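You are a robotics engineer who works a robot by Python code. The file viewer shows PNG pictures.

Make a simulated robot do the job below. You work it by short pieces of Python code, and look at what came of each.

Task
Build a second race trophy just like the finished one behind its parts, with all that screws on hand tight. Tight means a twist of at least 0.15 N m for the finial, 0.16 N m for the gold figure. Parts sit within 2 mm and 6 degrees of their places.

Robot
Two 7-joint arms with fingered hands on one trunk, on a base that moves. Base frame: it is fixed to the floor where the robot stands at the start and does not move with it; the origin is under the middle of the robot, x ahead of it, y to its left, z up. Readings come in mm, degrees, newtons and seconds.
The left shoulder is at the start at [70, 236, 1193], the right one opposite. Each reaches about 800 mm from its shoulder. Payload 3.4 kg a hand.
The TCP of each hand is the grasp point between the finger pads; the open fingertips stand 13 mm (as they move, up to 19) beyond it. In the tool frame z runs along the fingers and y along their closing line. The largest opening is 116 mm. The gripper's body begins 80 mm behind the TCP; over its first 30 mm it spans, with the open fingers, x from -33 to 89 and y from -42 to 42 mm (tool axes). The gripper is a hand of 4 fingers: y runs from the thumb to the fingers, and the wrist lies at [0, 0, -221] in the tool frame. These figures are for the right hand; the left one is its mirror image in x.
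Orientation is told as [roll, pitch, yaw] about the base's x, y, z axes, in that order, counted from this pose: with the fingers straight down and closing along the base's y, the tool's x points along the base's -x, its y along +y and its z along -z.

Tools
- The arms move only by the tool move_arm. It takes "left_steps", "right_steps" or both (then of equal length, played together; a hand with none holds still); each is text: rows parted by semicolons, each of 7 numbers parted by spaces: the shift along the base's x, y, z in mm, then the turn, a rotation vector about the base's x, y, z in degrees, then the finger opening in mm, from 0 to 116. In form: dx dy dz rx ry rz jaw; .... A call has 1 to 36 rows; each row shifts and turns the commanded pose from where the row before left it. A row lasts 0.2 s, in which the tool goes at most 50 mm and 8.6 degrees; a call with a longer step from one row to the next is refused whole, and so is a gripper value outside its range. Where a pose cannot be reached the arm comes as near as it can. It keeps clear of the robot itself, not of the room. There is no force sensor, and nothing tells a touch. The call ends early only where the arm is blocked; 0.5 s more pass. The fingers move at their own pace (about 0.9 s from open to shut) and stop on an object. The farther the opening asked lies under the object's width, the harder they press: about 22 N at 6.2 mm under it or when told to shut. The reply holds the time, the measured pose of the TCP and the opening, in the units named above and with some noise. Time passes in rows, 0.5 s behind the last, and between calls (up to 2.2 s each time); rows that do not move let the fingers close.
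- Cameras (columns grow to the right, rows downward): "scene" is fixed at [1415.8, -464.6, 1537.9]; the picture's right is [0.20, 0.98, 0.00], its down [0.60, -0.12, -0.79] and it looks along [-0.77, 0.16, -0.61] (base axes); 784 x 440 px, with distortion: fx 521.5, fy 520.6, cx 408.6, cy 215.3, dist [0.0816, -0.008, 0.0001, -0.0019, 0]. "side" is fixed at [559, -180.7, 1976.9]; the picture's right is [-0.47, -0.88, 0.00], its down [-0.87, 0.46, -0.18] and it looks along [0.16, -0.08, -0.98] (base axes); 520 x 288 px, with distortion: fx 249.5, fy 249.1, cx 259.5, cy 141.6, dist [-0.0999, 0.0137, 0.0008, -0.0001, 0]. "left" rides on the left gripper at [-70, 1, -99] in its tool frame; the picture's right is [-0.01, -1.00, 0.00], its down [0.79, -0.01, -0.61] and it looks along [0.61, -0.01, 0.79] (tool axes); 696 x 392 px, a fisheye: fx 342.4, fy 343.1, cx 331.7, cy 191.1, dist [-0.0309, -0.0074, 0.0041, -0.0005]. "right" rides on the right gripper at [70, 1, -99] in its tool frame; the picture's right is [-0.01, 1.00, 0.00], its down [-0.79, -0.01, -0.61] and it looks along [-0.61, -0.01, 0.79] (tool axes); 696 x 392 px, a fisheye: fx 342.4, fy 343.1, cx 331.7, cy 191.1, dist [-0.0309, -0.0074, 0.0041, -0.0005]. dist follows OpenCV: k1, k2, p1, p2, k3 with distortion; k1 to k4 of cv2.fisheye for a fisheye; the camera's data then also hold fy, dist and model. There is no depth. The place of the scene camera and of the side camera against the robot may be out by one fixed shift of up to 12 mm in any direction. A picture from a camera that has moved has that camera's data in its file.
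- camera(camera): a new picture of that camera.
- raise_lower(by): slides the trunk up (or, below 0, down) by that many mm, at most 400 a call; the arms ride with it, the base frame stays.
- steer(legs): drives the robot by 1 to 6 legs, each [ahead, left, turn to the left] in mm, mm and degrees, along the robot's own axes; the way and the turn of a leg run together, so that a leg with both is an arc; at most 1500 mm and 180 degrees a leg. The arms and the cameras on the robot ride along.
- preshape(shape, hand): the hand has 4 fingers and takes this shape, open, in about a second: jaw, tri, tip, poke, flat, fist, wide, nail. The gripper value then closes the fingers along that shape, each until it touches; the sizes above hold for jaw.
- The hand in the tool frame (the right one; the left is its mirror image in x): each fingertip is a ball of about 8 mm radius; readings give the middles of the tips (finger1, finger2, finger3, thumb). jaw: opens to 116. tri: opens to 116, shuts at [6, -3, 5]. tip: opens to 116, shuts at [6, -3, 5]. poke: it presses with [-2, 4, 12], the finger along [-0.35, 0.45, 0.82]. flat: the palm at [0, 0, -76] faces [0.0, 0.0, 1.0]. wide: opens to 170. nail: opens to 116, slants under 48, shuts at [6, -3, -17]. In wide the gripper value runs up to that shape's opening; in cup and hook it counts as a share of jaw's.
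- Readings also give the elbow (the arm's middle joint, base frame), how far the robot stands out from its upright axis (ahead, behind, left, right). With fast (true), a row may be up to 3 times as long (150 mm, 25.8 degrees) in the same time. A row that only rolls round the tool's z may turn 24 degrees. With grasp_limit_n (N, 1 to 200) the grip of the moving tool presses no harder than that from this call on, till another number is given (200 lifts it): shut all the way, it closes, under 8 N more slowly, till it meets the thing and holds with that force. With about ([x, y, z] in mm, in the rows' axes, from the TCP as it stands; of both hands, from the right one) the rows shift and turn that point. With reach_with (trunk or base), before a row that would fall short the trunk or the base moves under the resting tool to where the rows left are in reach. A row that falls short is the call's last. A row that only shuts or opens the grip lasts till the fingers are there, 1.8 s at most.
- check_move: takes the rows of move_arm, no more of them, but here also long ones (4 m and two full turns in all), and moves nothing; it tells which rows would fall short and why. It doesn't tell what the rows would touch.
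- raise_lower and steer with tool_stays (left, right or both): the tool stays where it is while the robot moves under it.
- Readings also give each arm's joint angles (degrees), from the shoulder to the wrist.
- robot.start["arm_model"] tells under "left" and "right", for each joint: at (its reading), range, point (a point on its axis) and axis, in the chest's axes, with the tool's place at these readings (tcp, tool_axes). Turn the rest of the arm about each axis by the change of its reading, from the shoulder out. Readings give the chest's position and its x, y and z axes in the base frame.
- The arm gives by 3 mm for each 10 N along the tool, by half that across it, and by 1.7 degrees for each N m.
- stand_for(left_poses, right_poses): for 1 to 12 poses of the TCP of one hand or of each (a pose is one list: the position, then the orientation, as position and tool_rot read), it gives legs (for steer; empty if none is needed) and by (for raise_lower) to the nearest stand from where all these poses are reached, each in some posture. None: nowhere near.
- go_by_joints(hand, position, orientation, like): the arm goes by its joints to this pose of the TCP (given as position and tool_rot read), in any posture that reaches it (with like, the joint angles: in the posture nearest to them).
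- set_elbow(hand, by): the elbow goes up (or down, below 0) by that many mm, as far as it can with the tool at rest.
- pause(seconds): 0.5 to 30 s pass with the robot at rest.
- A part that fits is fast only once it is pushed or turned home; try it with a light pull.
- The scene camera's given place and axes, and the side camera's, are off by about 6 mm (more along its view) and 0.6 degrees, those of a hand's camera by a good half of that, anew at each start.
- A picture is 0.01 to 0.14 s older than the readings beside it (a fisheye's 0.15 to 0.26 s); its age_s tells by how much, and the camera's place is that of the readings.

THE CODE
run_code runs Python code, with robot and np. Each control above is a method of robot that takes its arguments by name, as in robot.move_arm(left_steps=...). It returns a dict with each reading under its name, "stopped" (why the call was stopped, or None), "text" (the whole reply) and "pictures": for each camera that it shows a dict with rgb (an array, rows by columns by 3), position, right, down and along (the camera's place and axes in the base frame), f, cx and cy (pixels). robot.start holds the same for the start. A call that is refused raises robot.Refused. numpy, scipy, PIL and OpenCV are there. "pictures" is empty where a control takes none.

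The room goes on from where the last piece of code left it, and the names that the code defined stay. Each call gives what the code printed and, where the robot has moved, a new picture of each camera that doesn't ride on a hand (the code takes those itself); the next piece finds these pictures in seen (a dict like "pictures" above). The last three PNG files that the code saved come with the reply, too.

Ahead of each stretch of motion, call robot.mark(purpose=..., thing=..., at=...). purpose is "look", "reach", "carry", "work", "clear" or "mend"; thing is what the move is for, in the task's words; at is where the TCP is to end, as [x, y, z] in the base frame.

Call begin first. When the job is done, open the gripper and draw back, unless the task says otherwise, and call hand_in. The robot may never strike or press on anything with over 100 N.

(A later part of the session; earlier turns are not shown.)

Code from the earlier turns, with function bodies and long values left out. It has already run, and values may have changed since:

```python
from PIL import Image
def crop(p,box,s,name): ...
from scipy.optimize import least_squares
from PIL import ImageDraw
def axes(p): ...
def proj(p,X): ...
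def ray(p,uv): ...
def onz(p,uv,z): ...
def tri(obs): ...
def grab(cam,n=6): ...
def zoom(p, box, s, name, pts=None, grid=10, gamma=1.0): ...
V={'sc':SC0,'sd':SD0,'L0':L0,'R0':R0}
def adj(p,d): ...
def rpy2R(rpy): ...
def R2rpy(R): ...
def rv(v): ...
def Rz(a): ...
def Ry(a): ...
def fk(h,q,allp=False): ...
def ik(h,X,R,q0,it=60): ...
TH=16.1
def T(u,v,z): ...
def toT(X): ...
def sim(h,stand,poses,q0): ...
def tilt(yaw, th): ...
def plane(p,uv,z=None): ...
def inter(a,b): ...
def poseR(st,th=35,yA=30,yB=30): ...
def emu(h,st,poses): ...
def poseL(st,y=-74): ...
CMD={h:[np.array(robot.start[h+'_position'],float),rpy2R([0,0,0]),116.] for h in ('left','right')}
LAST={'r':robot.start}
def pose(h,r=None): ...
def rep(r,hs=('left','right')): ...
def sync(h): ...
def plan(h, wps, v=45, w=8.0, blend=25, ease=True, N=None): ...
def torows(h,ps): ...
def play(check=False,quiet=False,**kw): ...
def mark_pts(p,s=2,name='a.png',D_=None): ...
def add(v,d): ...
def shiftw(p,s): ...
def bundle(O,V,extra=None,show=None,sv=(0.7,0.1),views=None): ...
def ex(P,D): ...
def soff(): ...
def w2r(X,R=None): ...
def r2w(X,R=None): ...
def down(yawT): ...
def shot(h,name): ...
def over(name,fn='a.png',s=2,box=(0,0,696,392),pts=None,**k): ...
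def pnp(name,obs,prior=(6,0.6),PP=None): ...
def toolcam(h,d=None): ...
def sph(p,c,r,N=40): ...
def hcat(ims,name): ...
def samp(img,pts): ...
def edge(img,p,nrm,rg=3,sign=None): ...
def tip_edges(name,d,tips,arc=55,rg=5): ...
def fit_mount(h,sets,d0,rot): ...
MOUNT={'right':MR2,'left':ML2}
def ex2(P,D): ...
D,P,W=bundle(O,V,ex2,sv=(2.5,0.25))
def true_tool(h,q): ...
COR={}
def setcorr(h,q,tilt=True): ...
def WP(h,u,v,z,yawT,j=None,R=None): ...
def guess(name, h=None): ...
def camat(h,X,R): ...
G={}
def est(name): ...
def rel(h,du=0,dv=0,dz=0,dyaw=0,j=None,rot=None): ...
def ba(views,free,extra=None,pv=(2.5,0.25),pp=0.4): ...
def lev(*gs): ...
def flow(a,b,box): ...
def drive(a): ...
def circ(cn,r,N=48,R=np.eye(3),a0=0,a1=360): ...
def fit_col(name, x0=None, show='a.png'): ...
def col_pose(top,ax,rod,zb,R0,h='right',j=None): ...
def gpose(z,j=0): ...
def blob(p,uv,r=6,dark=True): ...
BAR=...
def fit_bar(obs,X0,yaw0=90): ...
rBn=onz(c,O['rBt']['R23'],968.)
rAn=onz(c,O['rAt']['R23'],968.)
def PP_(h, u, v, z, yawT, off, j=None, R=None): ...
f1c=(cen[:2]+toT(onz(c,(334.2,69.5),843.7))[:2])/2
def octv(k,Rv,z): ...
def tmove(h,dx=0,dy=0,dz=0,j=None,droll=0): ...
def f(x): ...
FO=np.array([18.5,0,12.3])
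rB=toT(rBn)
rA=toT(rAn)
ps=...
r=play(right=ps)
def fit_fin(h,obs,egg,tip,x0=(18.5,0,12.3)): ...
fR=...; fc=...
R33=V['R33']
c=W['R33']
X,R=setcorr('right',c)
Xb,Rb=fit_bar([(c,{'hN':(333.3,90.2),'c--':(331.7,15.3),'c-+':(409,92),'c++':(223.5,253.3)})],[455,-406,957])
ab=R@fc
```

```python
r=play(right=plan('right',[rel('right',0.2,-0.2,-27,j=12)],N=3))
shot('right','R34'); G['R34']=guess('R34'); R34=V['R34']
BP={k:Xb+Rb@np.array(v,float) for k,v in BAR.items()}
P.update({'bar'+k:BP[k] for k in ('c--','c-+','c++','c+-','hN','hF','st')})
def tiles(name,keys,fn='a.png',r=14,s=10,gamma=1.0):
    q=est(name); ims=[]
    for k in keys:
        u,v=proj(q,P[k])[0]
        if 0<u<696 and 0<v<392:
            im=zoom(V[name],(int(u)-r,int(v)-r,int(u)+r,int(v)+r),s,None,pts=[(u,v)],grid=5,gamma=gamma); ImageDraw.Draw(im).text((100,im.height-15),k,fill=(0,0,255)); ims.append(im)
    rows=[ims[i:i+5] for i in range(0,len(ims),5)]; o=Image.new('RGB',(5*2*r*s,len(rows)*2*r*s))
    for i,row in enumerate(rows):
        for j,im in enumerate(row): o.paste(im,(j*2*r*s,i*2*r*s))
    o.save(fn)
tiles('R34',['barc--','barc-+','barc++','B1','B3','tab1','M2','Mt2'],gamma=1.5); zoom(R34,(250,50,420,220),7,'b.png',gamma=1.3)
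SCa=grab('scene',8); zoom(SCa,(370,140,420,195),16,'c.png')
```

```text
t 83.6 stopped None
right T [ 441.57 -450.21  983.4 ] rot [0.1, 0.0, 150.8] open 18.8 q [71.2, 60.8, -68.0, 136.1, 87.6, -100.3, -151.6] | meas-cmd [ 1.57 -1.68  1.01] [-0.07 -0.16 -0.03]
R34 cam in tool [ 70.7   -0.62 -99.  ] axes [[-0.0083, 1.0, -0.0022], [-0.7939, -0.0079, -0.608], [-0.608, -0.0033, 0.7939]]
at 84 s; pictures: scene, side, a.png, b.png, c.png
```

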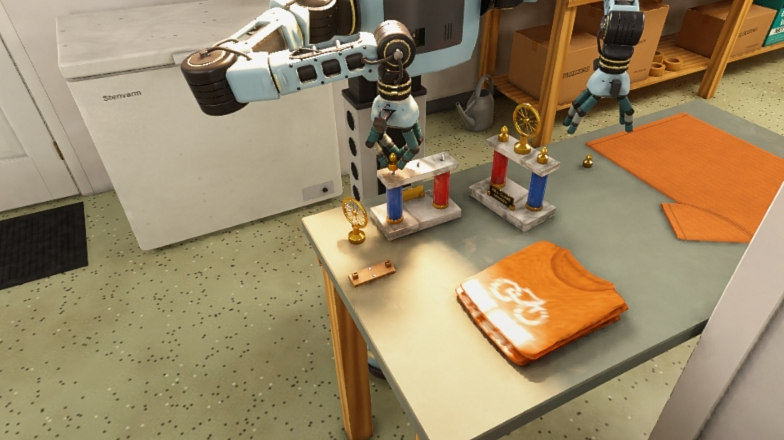

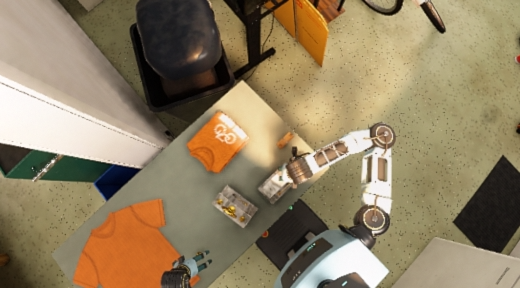

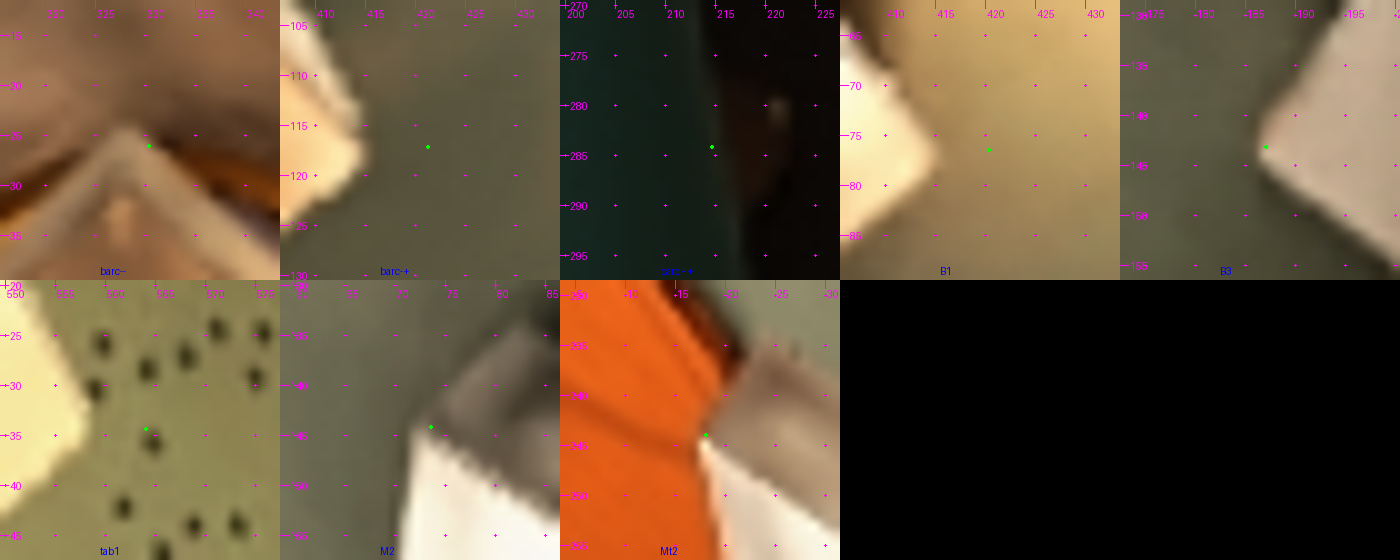

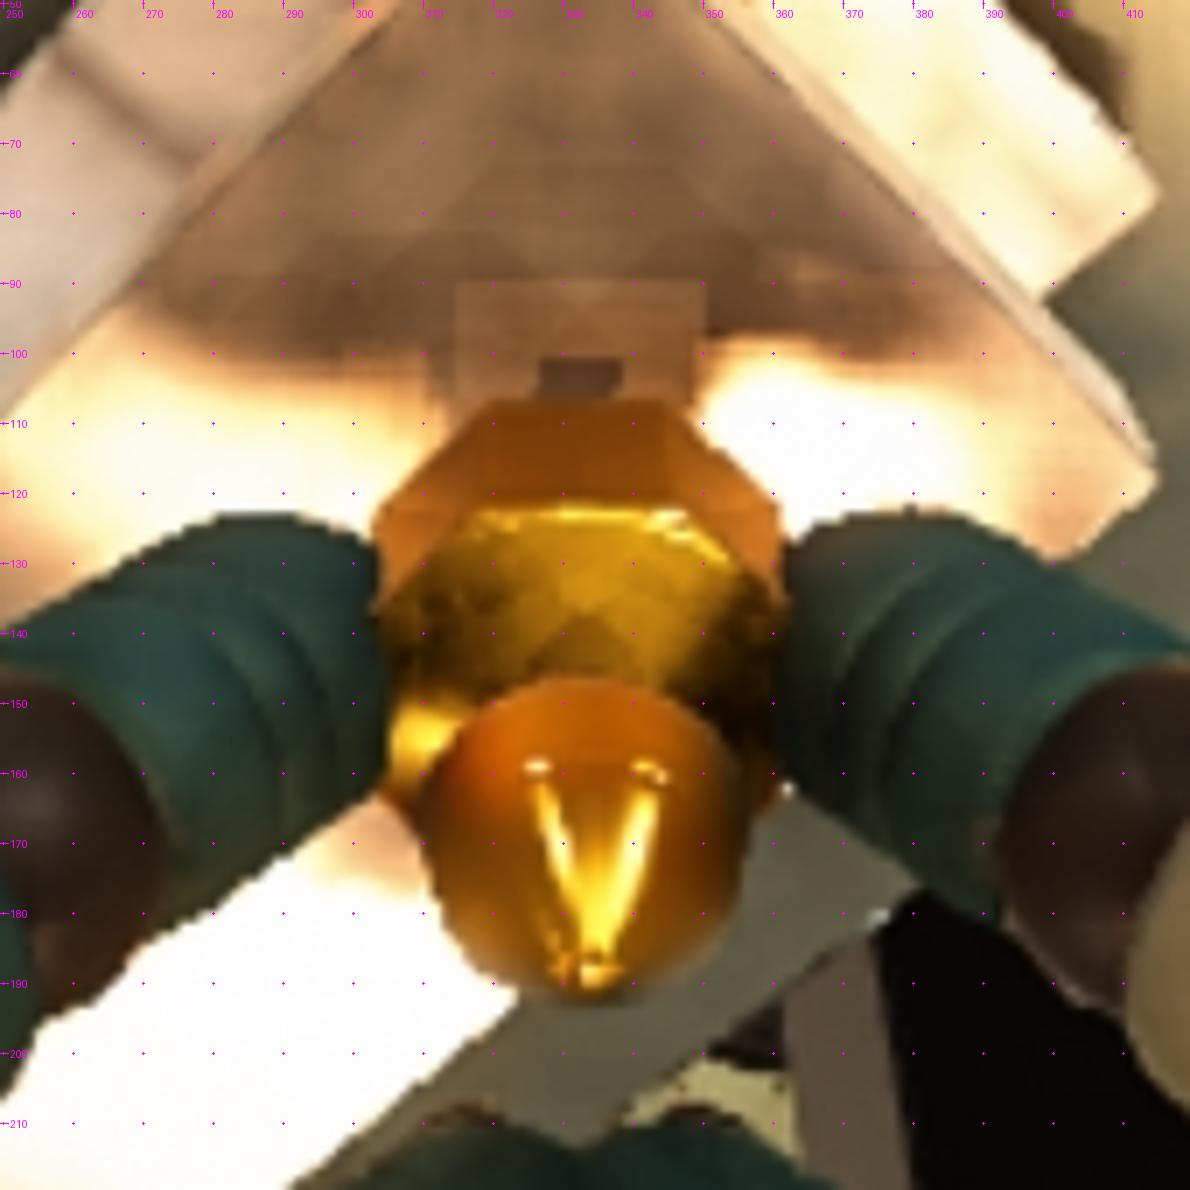

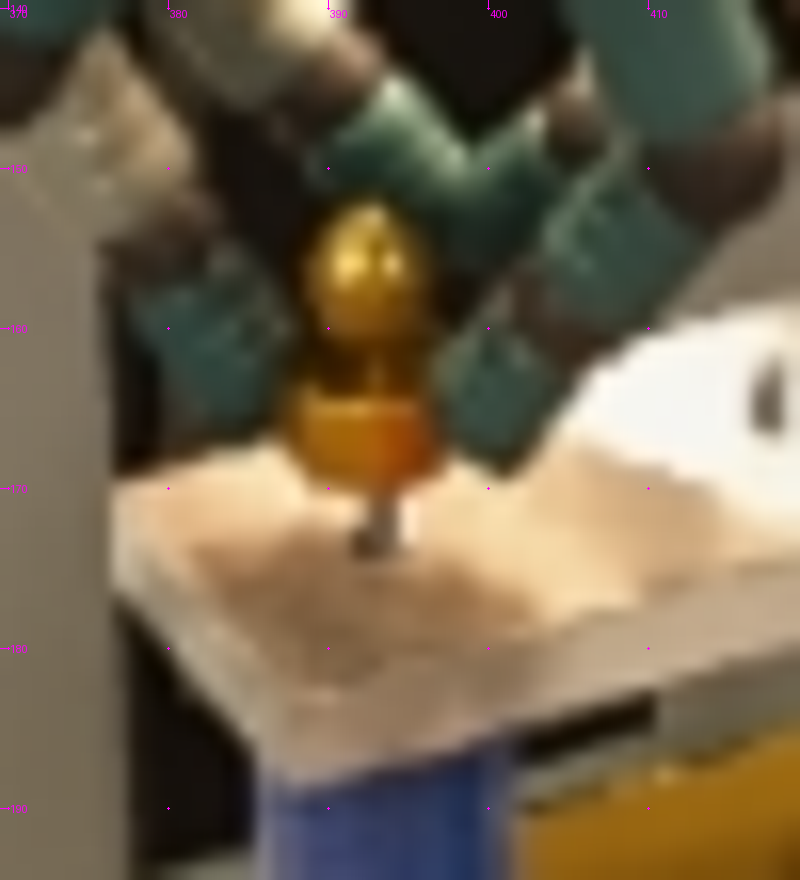

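```python
add('R34',{'barc--':(327.8,27),'barc-+':(415.3,118),'B1':(415.5,77),'B3':(185.8,144),'tab1':(559,34.3),'M2':(71.7,144),'Mt2':(17.3,244.2)})
Q=ba(['R34'],[],pv=(4,0.25)); X,R=setcorr('right',W['R34'])
fb=toT(X+R@fc); print('finial bottom',fb,'rod',rB)
print(proj(W['sc'],[X+R@fc,X+R@(fc+fR@[0,0,-23.35]),P['rBt']]))
```

```text
R34 d [ 0.61 -1.04  2.43] TCP [ 441.1  -449.59  985.31] [  0.22  -0.28 134.98] {}
  barc-- [ 480.85 -487.29  957.45] [-0.04 -0.55 -0.06]
true TCP [ 441.1  -449.59  985.31] rot(T) [  0.22  -0.28 134.98] cmd-true [-1.1   1.06 -2.93] [ 0.   -0.15 -0.25]
finial bottom [ 454.15 -462.4   972.94] rod [ 454.32 -460.57  968.  ]
[[393.11 166.27]
 [392.84 155.87]
 [394.02 168.2 ]]
at 84 s; pictures: none, as the robot has not moved
```

```python
X,R,_=rel('right',0.3,2.2,0)
r=play(right=[(X+T(0,0,-d),R,12) for d in (0.5,2,4.5)])
shot('right','R35'); G['R35']=guess('R35')
tiles('R35',['barc--','barc-+','barc++','B1','B3','tab1','M2','Mt2'],gamma=1.5); zoom(V['R35'],(250,50,420,220),7,'b.png',gamma=1.3)
SCb=grab('scene',8); zoom(SCb,(370,140,420,195),16,'c.png'); print(flow(SCa,SCb,(387,151,398,170)))
```

```text
t 84.7 stopped None
right T [ 441.74 -448.18  979.9 ] rot [0.0, 0.1, 150.8] open 18.7 q [70.6, 60.4, -68.6, 136.1, 86.5, -99.8, -151.4] | meas-cmd [ 1.44 -1.85  2.01] [-0.04 -0.29 -0.03]
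R35 cam in tool [ 69.01   0.59 -98.38] axes [[-0.0076, 1.0, -0.0014], [-0.794, -0.0069, -0.6079], [-0.6079, -0.0035, 0.794]]
[0.96 1.85]
at 85 s; pictures: scene, side, a.png, b.png, c.png
```

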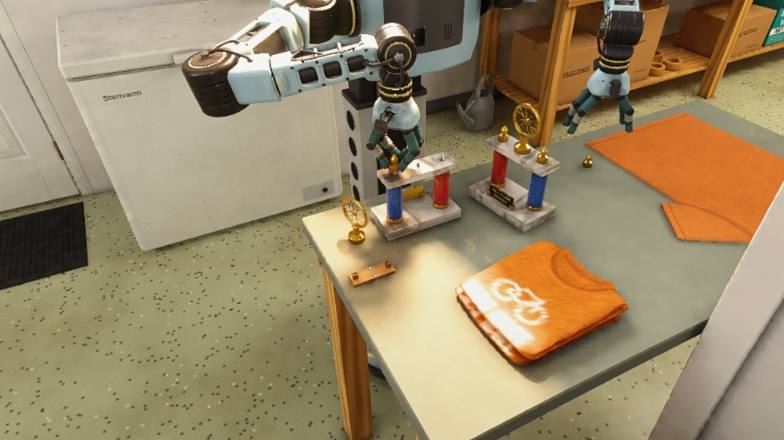

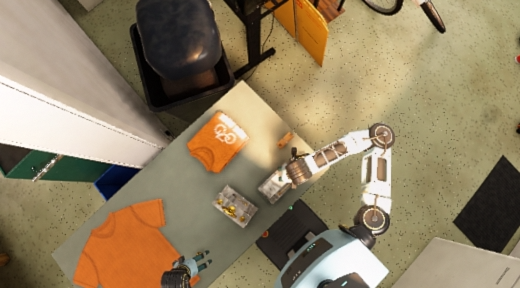

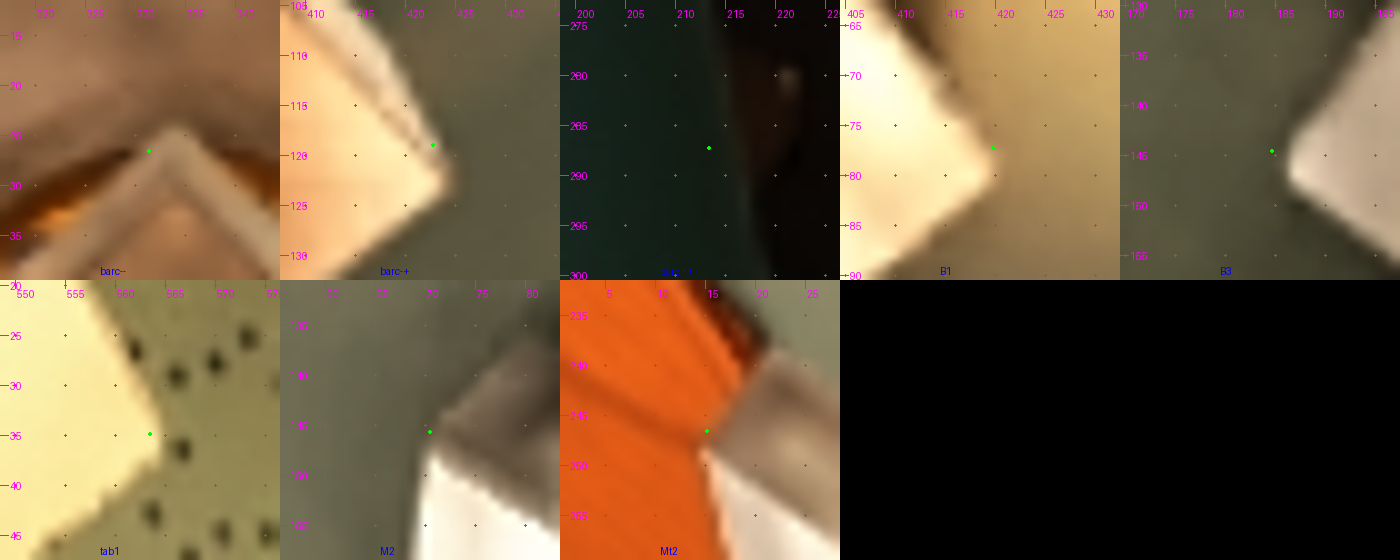

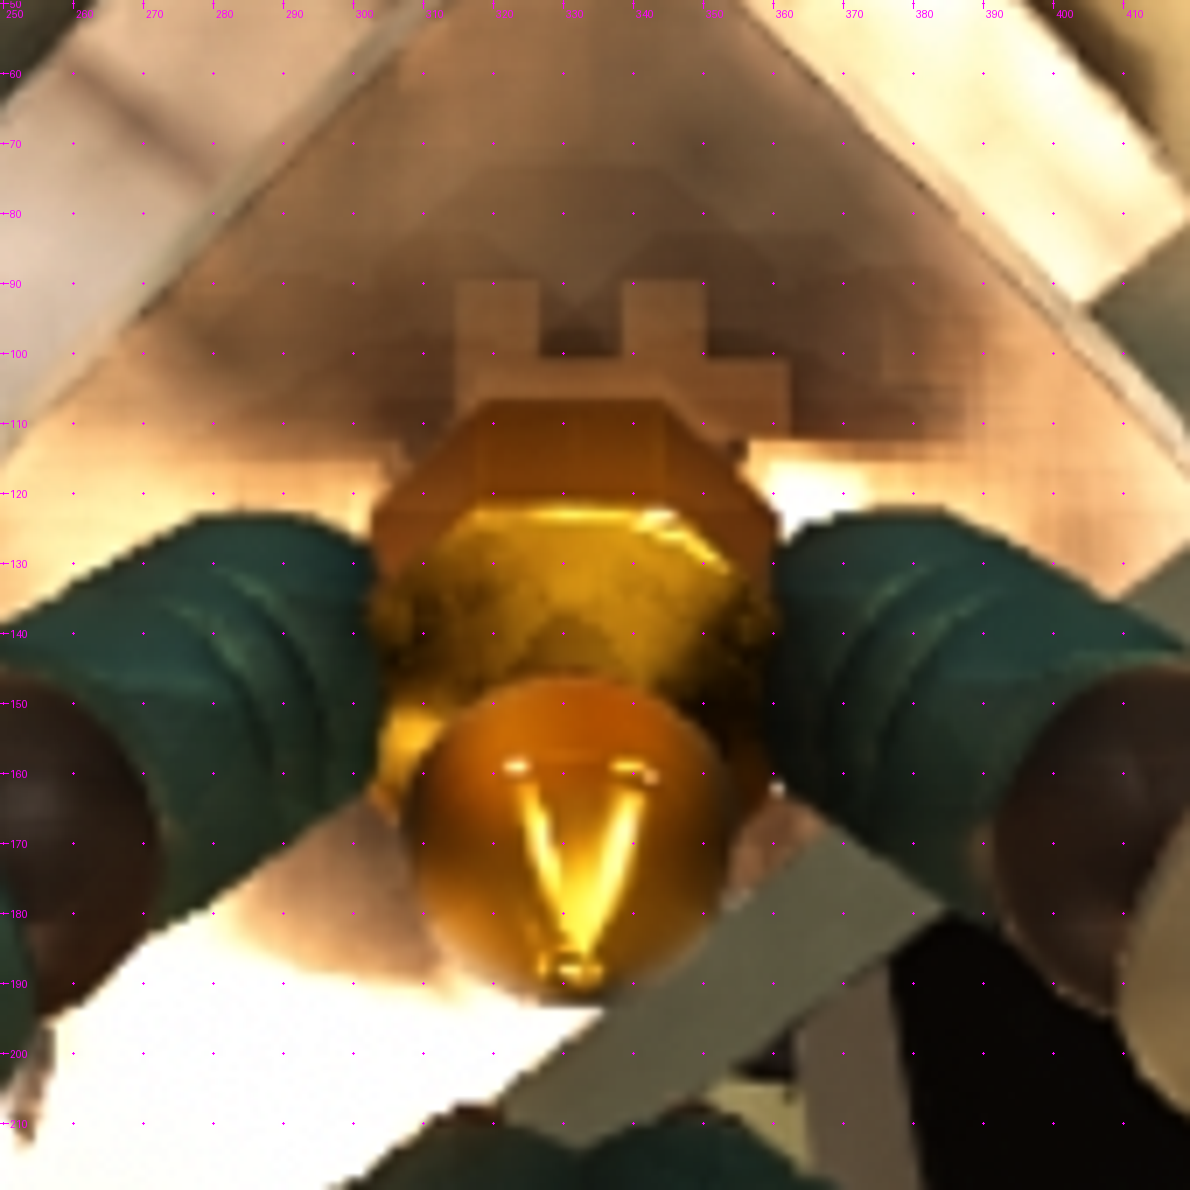

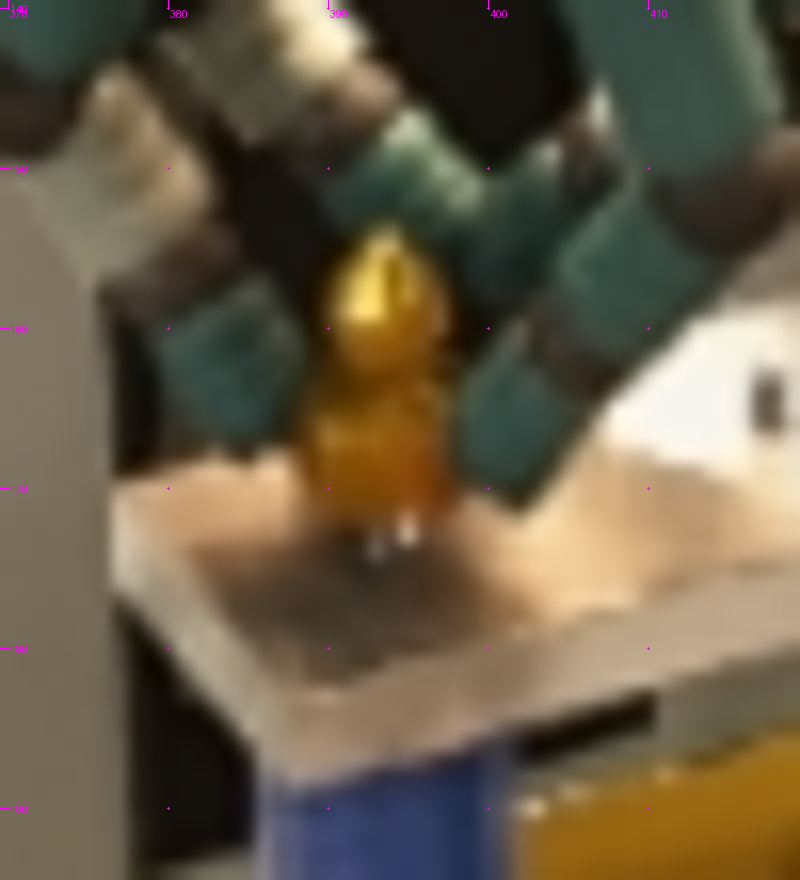

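```python
add('R35',{'barc--':(333.7,27.3),'barc-+':(424.7,122.3),'B1':(420.3,79.7),'B3':(185.8,146.8),'tab1':(565.3,36.3),'M2':(70.3,147.3),'Mt2':(14.3,248)})
Q=ba(['R35'],[],pv=(4,0.25)); X,R=setcorr('right',W['R35'])
fc,fR=fit_fin('right',[(-1,0,(319.3,106.6)),(0,0,(344.5,106.6)),(-1,1,(318,121.7)),(0,1,(345,121.7)),(-2,0,(302.5,122.5)),(1,0,(361,122.5))],(331,169.6),(331,188))
fb=toT(X+R@fc); print('finial bottom',fb,'rod',rB,'tilt',np.degrees(toT(R@fR[:,2])[:2]))
```

```text
R35 d [ 0.19  0.45 -1.44] TCP [ 441.97 -447.18  979.03] [  0.15  -0.02 135.  ] {}
  B1 [ 395.22 -492.01  842.39] [ 0.1   0.5  -0.02]
true TCP [ 441.97 -447.18  979.03] rot(T) [  0.15  -0.02 135.  ] cmd-true [-1.67  0.85 -1.15] [ 0.13  0.08 -0.27]
finial in tool [18.27 -0.28 12.18 -0.4   1.42  0.36] rms 0.501753292776864
finial bottom [ 455.06 -459.92  966.84] rod [ 454.32 -460.57  968.  ] tilt [ 0.59 -1.38]
at 85 s; pictures: none, as the robot has not moved
```

```python
def turn(h,ang,off,dz=0,j=12,step=22.5,shift=(0,0),pre=None,post=None,quiet=False,**kw):
    X,R,_=CMD[h]; ab=R@np.array(off,float); N=int(np.ceil(abs(ang)/step-1e-6)); d=T(shift[0],shift[1],dz)
    rows=list(pre or [])+[(d[0]/N,d[1]/N,d[2]/N,0,0,ang/N,j)]*N+list(post or [])
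    r=robot.move_arm(**{h+'_steps':';'.join(' '.join(f'{a:.3f}' for a in row) for row in rows)},about=[float(a) for a in ab],**kw)
    tot=np.sum(rows,0); R2=Rz(tot[5])@R; CMD[h]=[X+ab+tot[:3]-R2@np.array(off,float),R2,rows[-1][6]]
    LAST['r']=r
    if not quiet or r['stopped']: rep(r,[h]); print(r[h+'_fingertips'])
    return r
FO=np.array([18.4,-0.2,12.2])
robot.mark(purpose='work',thing='near finial',at=list(CMD['right'][0]))
d=T(-0.5,-0.5,-1.5)
try:
    r=turn('right',-135,FO,dz=-0.6,pre=[(d[0],d[1],d[2],0,0,0,12)])
except robot.Refused as e: print('refused',e)
shot('right','R36'); G['R36']=guess('R36'); over('R36')
SCc=grab('scene',8); zoom(SCc,(360,130,470,245),9,'c.png')
```

```text
refused row 2 steps farther than a row can; nothing moved
R36 cam in tool [ 69.01   0.59 -98.38] axes [[-0.0076, 1.0, -0.0014], [-0.794, -0.0069, -0.6079], [-0.6079, -0.0035, 0.794]]
at 85 s; pictures: scene, side, a.png, c.png
```

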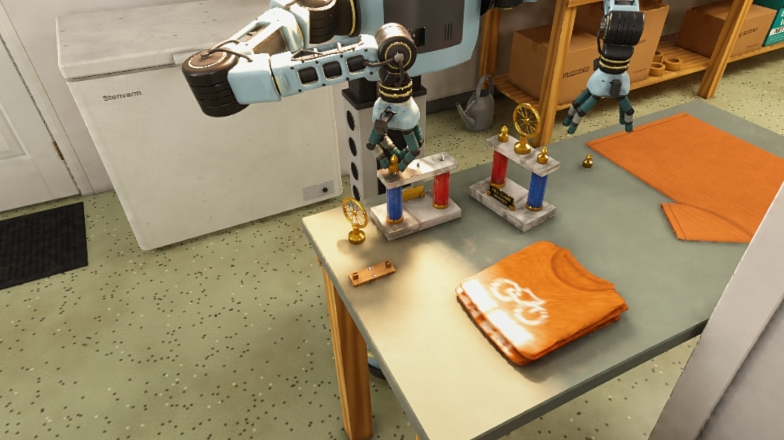

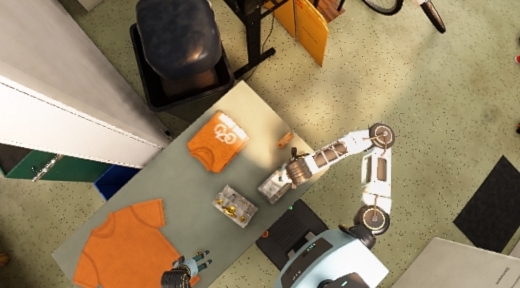

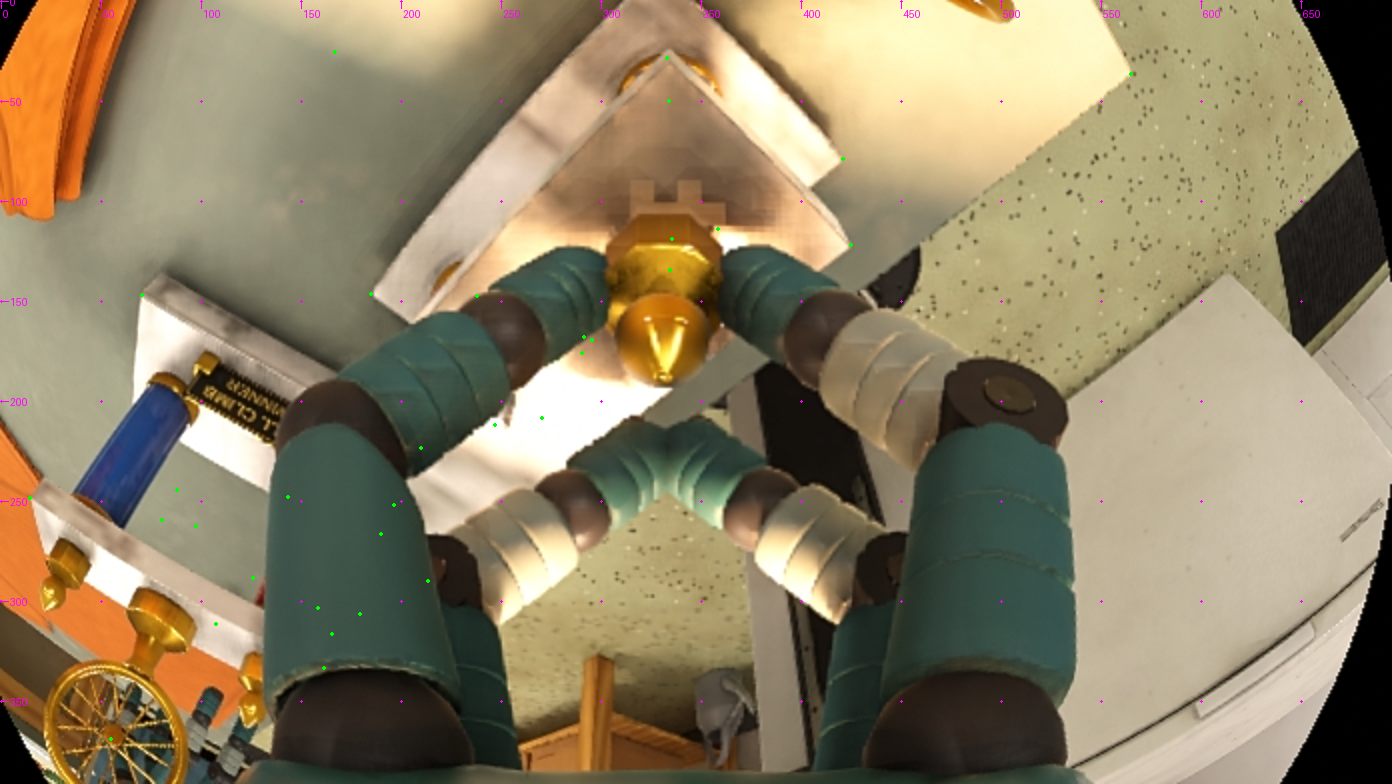

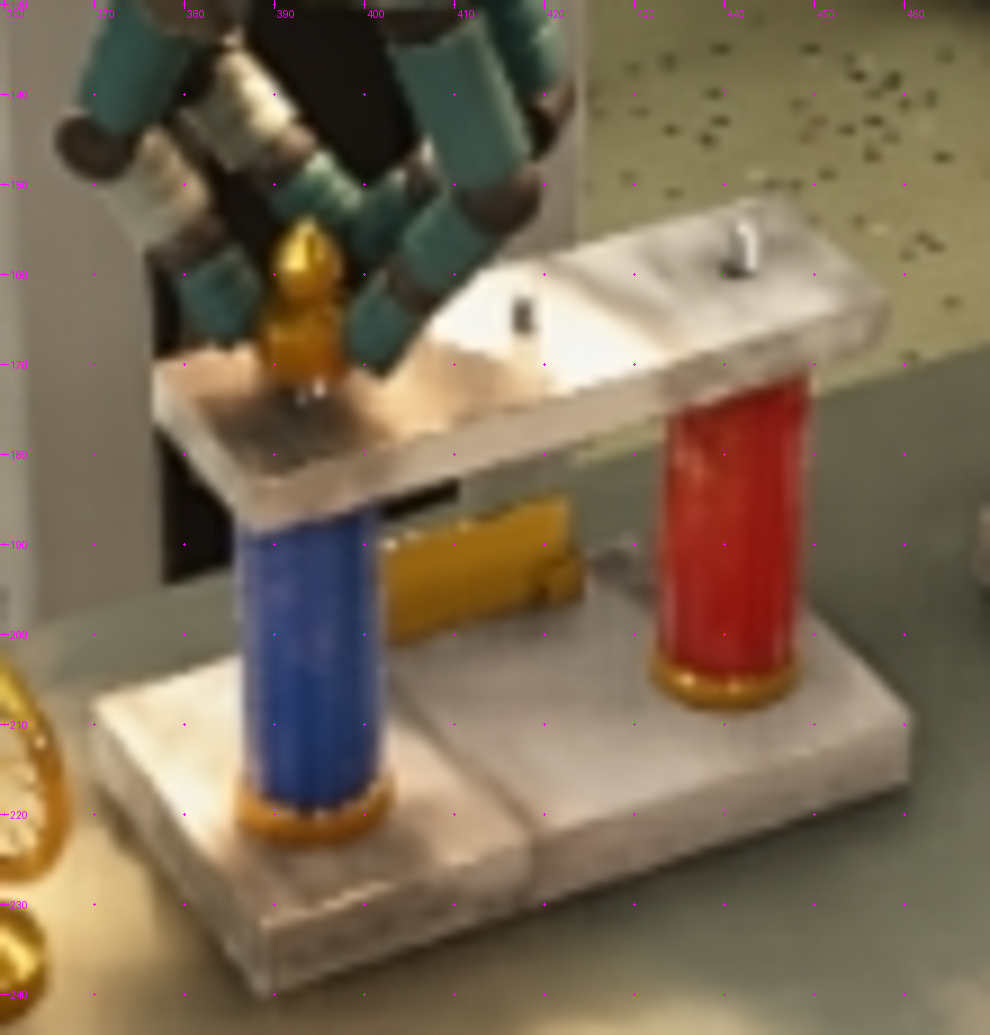

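```python
r=turn('right',-135,FO,dz=-0.6,step=8.5,pre=[(d[0],d[1],d[2],0,0,0,12)])
shot('right','R36'); G['R36']=guess('R36'); over('R36')
SCc=grab('scene',8); zoom(SCc,(360,130,470,245),9,'c.png'); zoom(V['R36'],(250,50,420,220),7,'b.png',gamma=1.3)
def base_shift(A,B): print('base px shift',[flow(A,B,b) for b in [(366,202,378,218),(382,226,396,243),(453,203,465,220),(436,150,460,168)]])
base_shift(SCb,SCc)
```

```text
t 88.5 stopped None
right T [ 473.31 -461.04  978.4 ] rot [0.1, 0.1, 15.7] open 18.3 q [69.8, 59.6, -66.9, 129.5, 85.6, -100.6, -22.4] | meas-cmd [ 2.1  -1.38  2.61] [-0.09  0.26 -0.13]
[[19.4, 15.0, 3.4], [-18.6, 5.0, -0.2], [-18.8, -5.0, 0.3], [17.8, -16.2, 3.1]]
R36 cam in tool [ 70.85   1.13 -98.97] axes [[-0.0095, 1.0, 0.001], [-0.7936, -0.0069, -0.6084], [-0.6084, -0.0066, 0.7936]]
base px shift [array([-0.06, -0.02]), array([-0.03,  0.  ]), array([0.1, 0. ]), array([ 0.02, -0.04])]
at 88 s; pictures: scene, side, a.png, c.png, b.png
```

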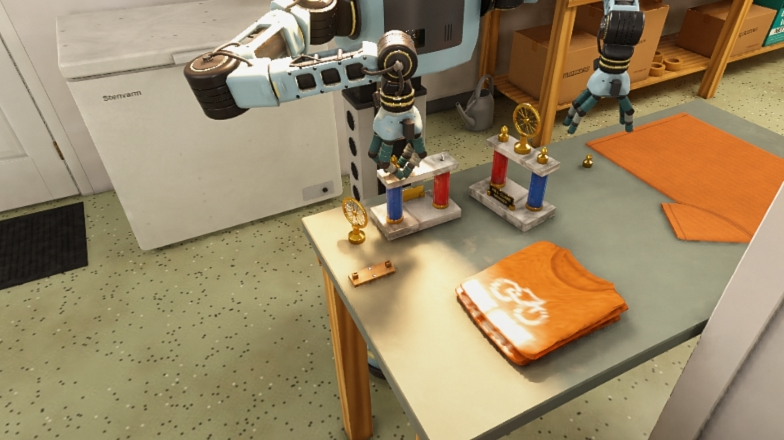

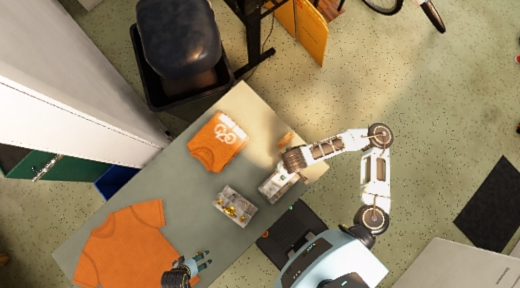

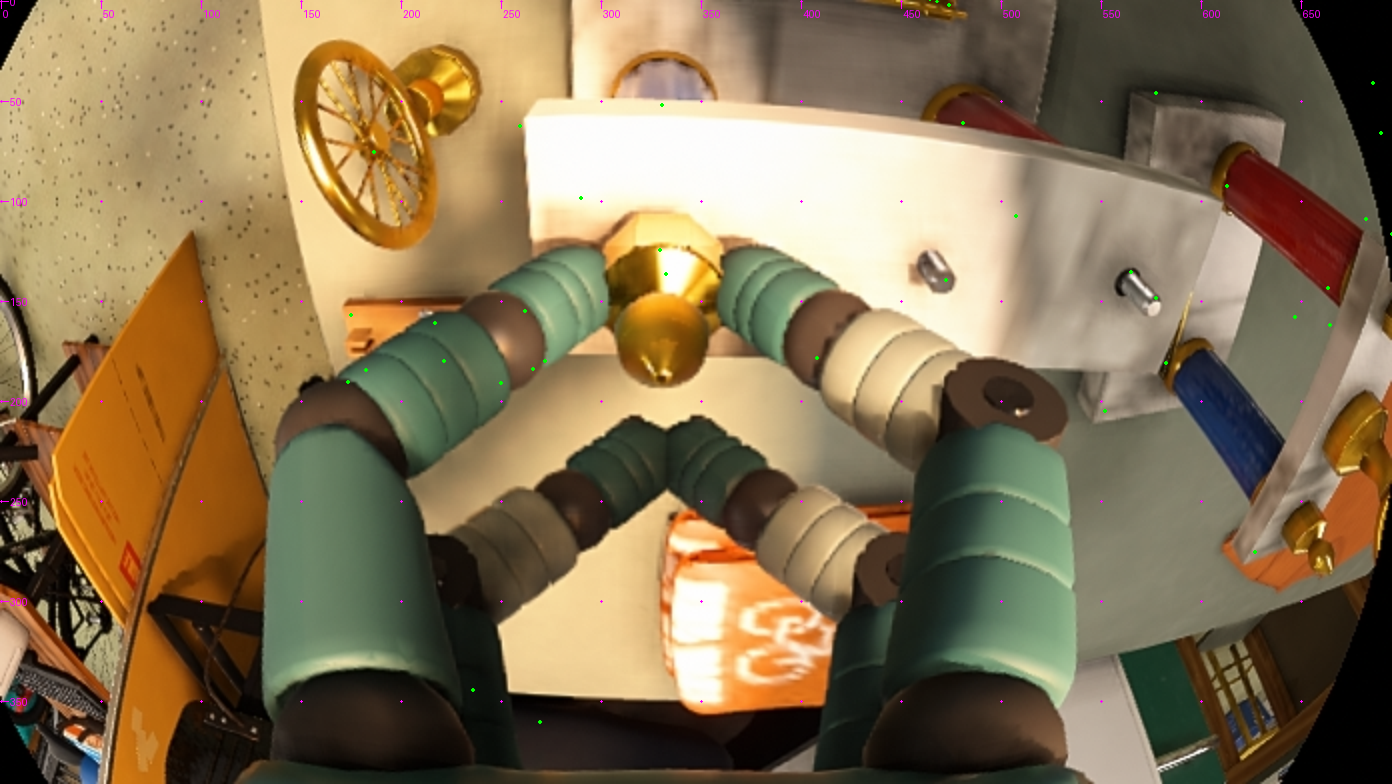

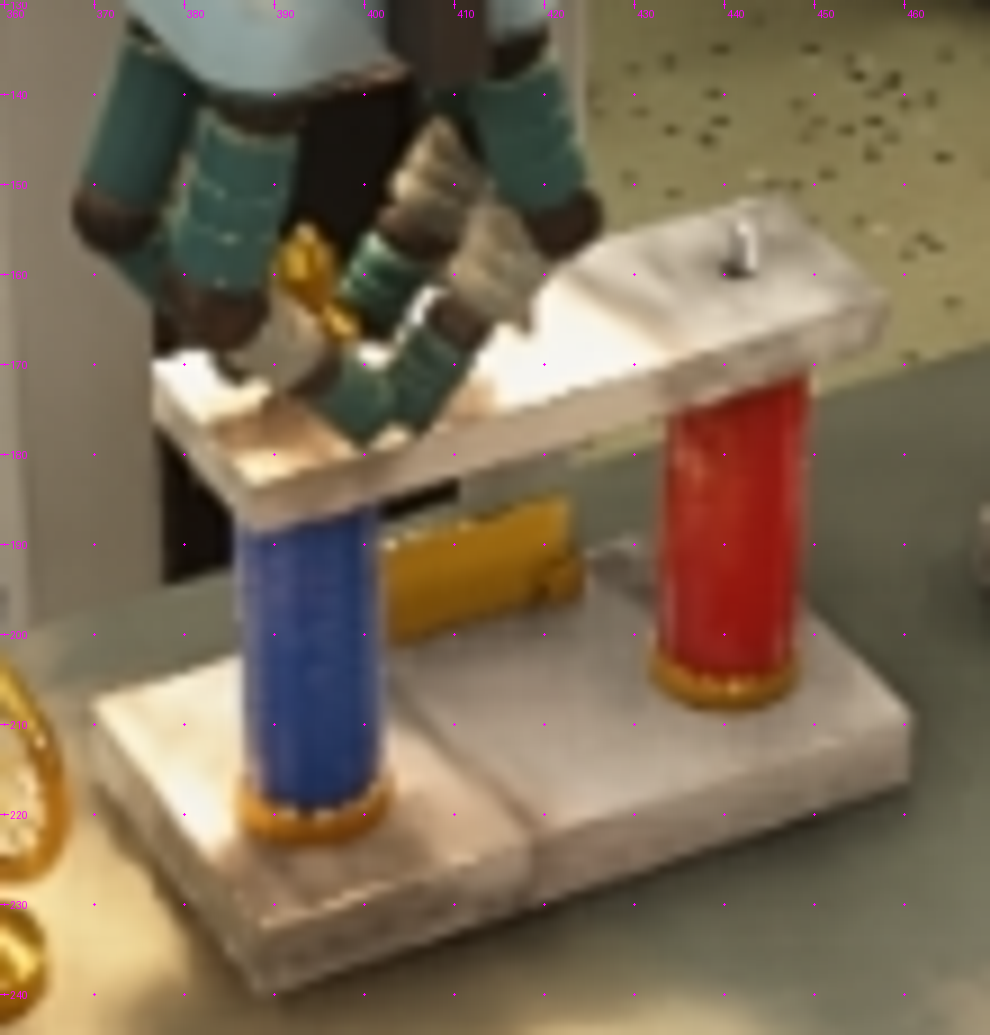

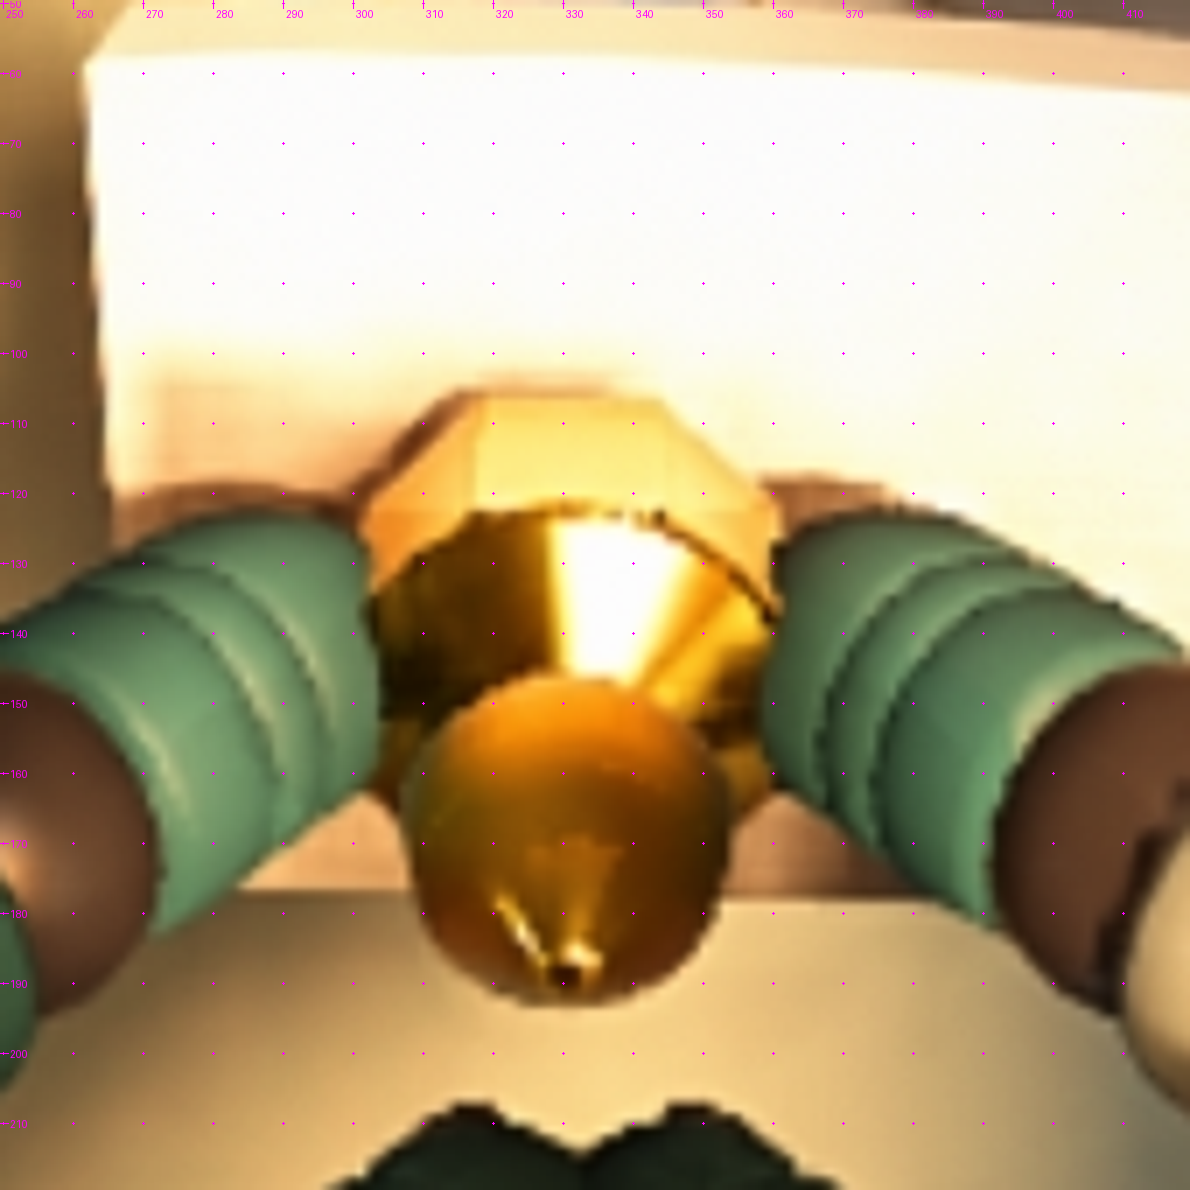

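```python
r=turn('right',-180,FO,dz=-1.0,step=8.5)
shot('right','R37'); G['R37']=guess('R37'); over('R37')
SCd=grab('scene',8); zoom(SCd,(360,130,470,245),9,'c.png'); zoom(V['R37'],(250,50,420,220),7,'b.png',gamma=1.3)
base_shift(SCb,SCd)
```

```text
t 93.4 stopped None
right T [ 435.59 -461.18  979.1 ] rot [0.0, -0.3, -164.3] open 18.3 q [64.9, 63.0, -62.8, 137.6, 86.0, -101.3, 161.7] | meas-cmd [ 1.11 -1.34  4.31] [ 0.07  0.15 -0.13]
[[19.4, 15.0, 3.4], [-18.6, 5.0, -0.2], [-18.8, -5.0, 0.3], [17.8, -16.2, 3.1]]
R37 cam in tool [ 69.68   0.1  -98.67] axes [[-0.008, 1.0, 0.0009], [-0.7951, -0.0058, -0.6065], [-0.6065, -0.0056, 0.7951]]
base px shift [array([ 0.03, -0.02]), array([ 0.06, -0.06]), array([0., 0.]), array([-0., -0.])]
at 93 s; pictures: scene, side, a.png, c.png, b.png
```

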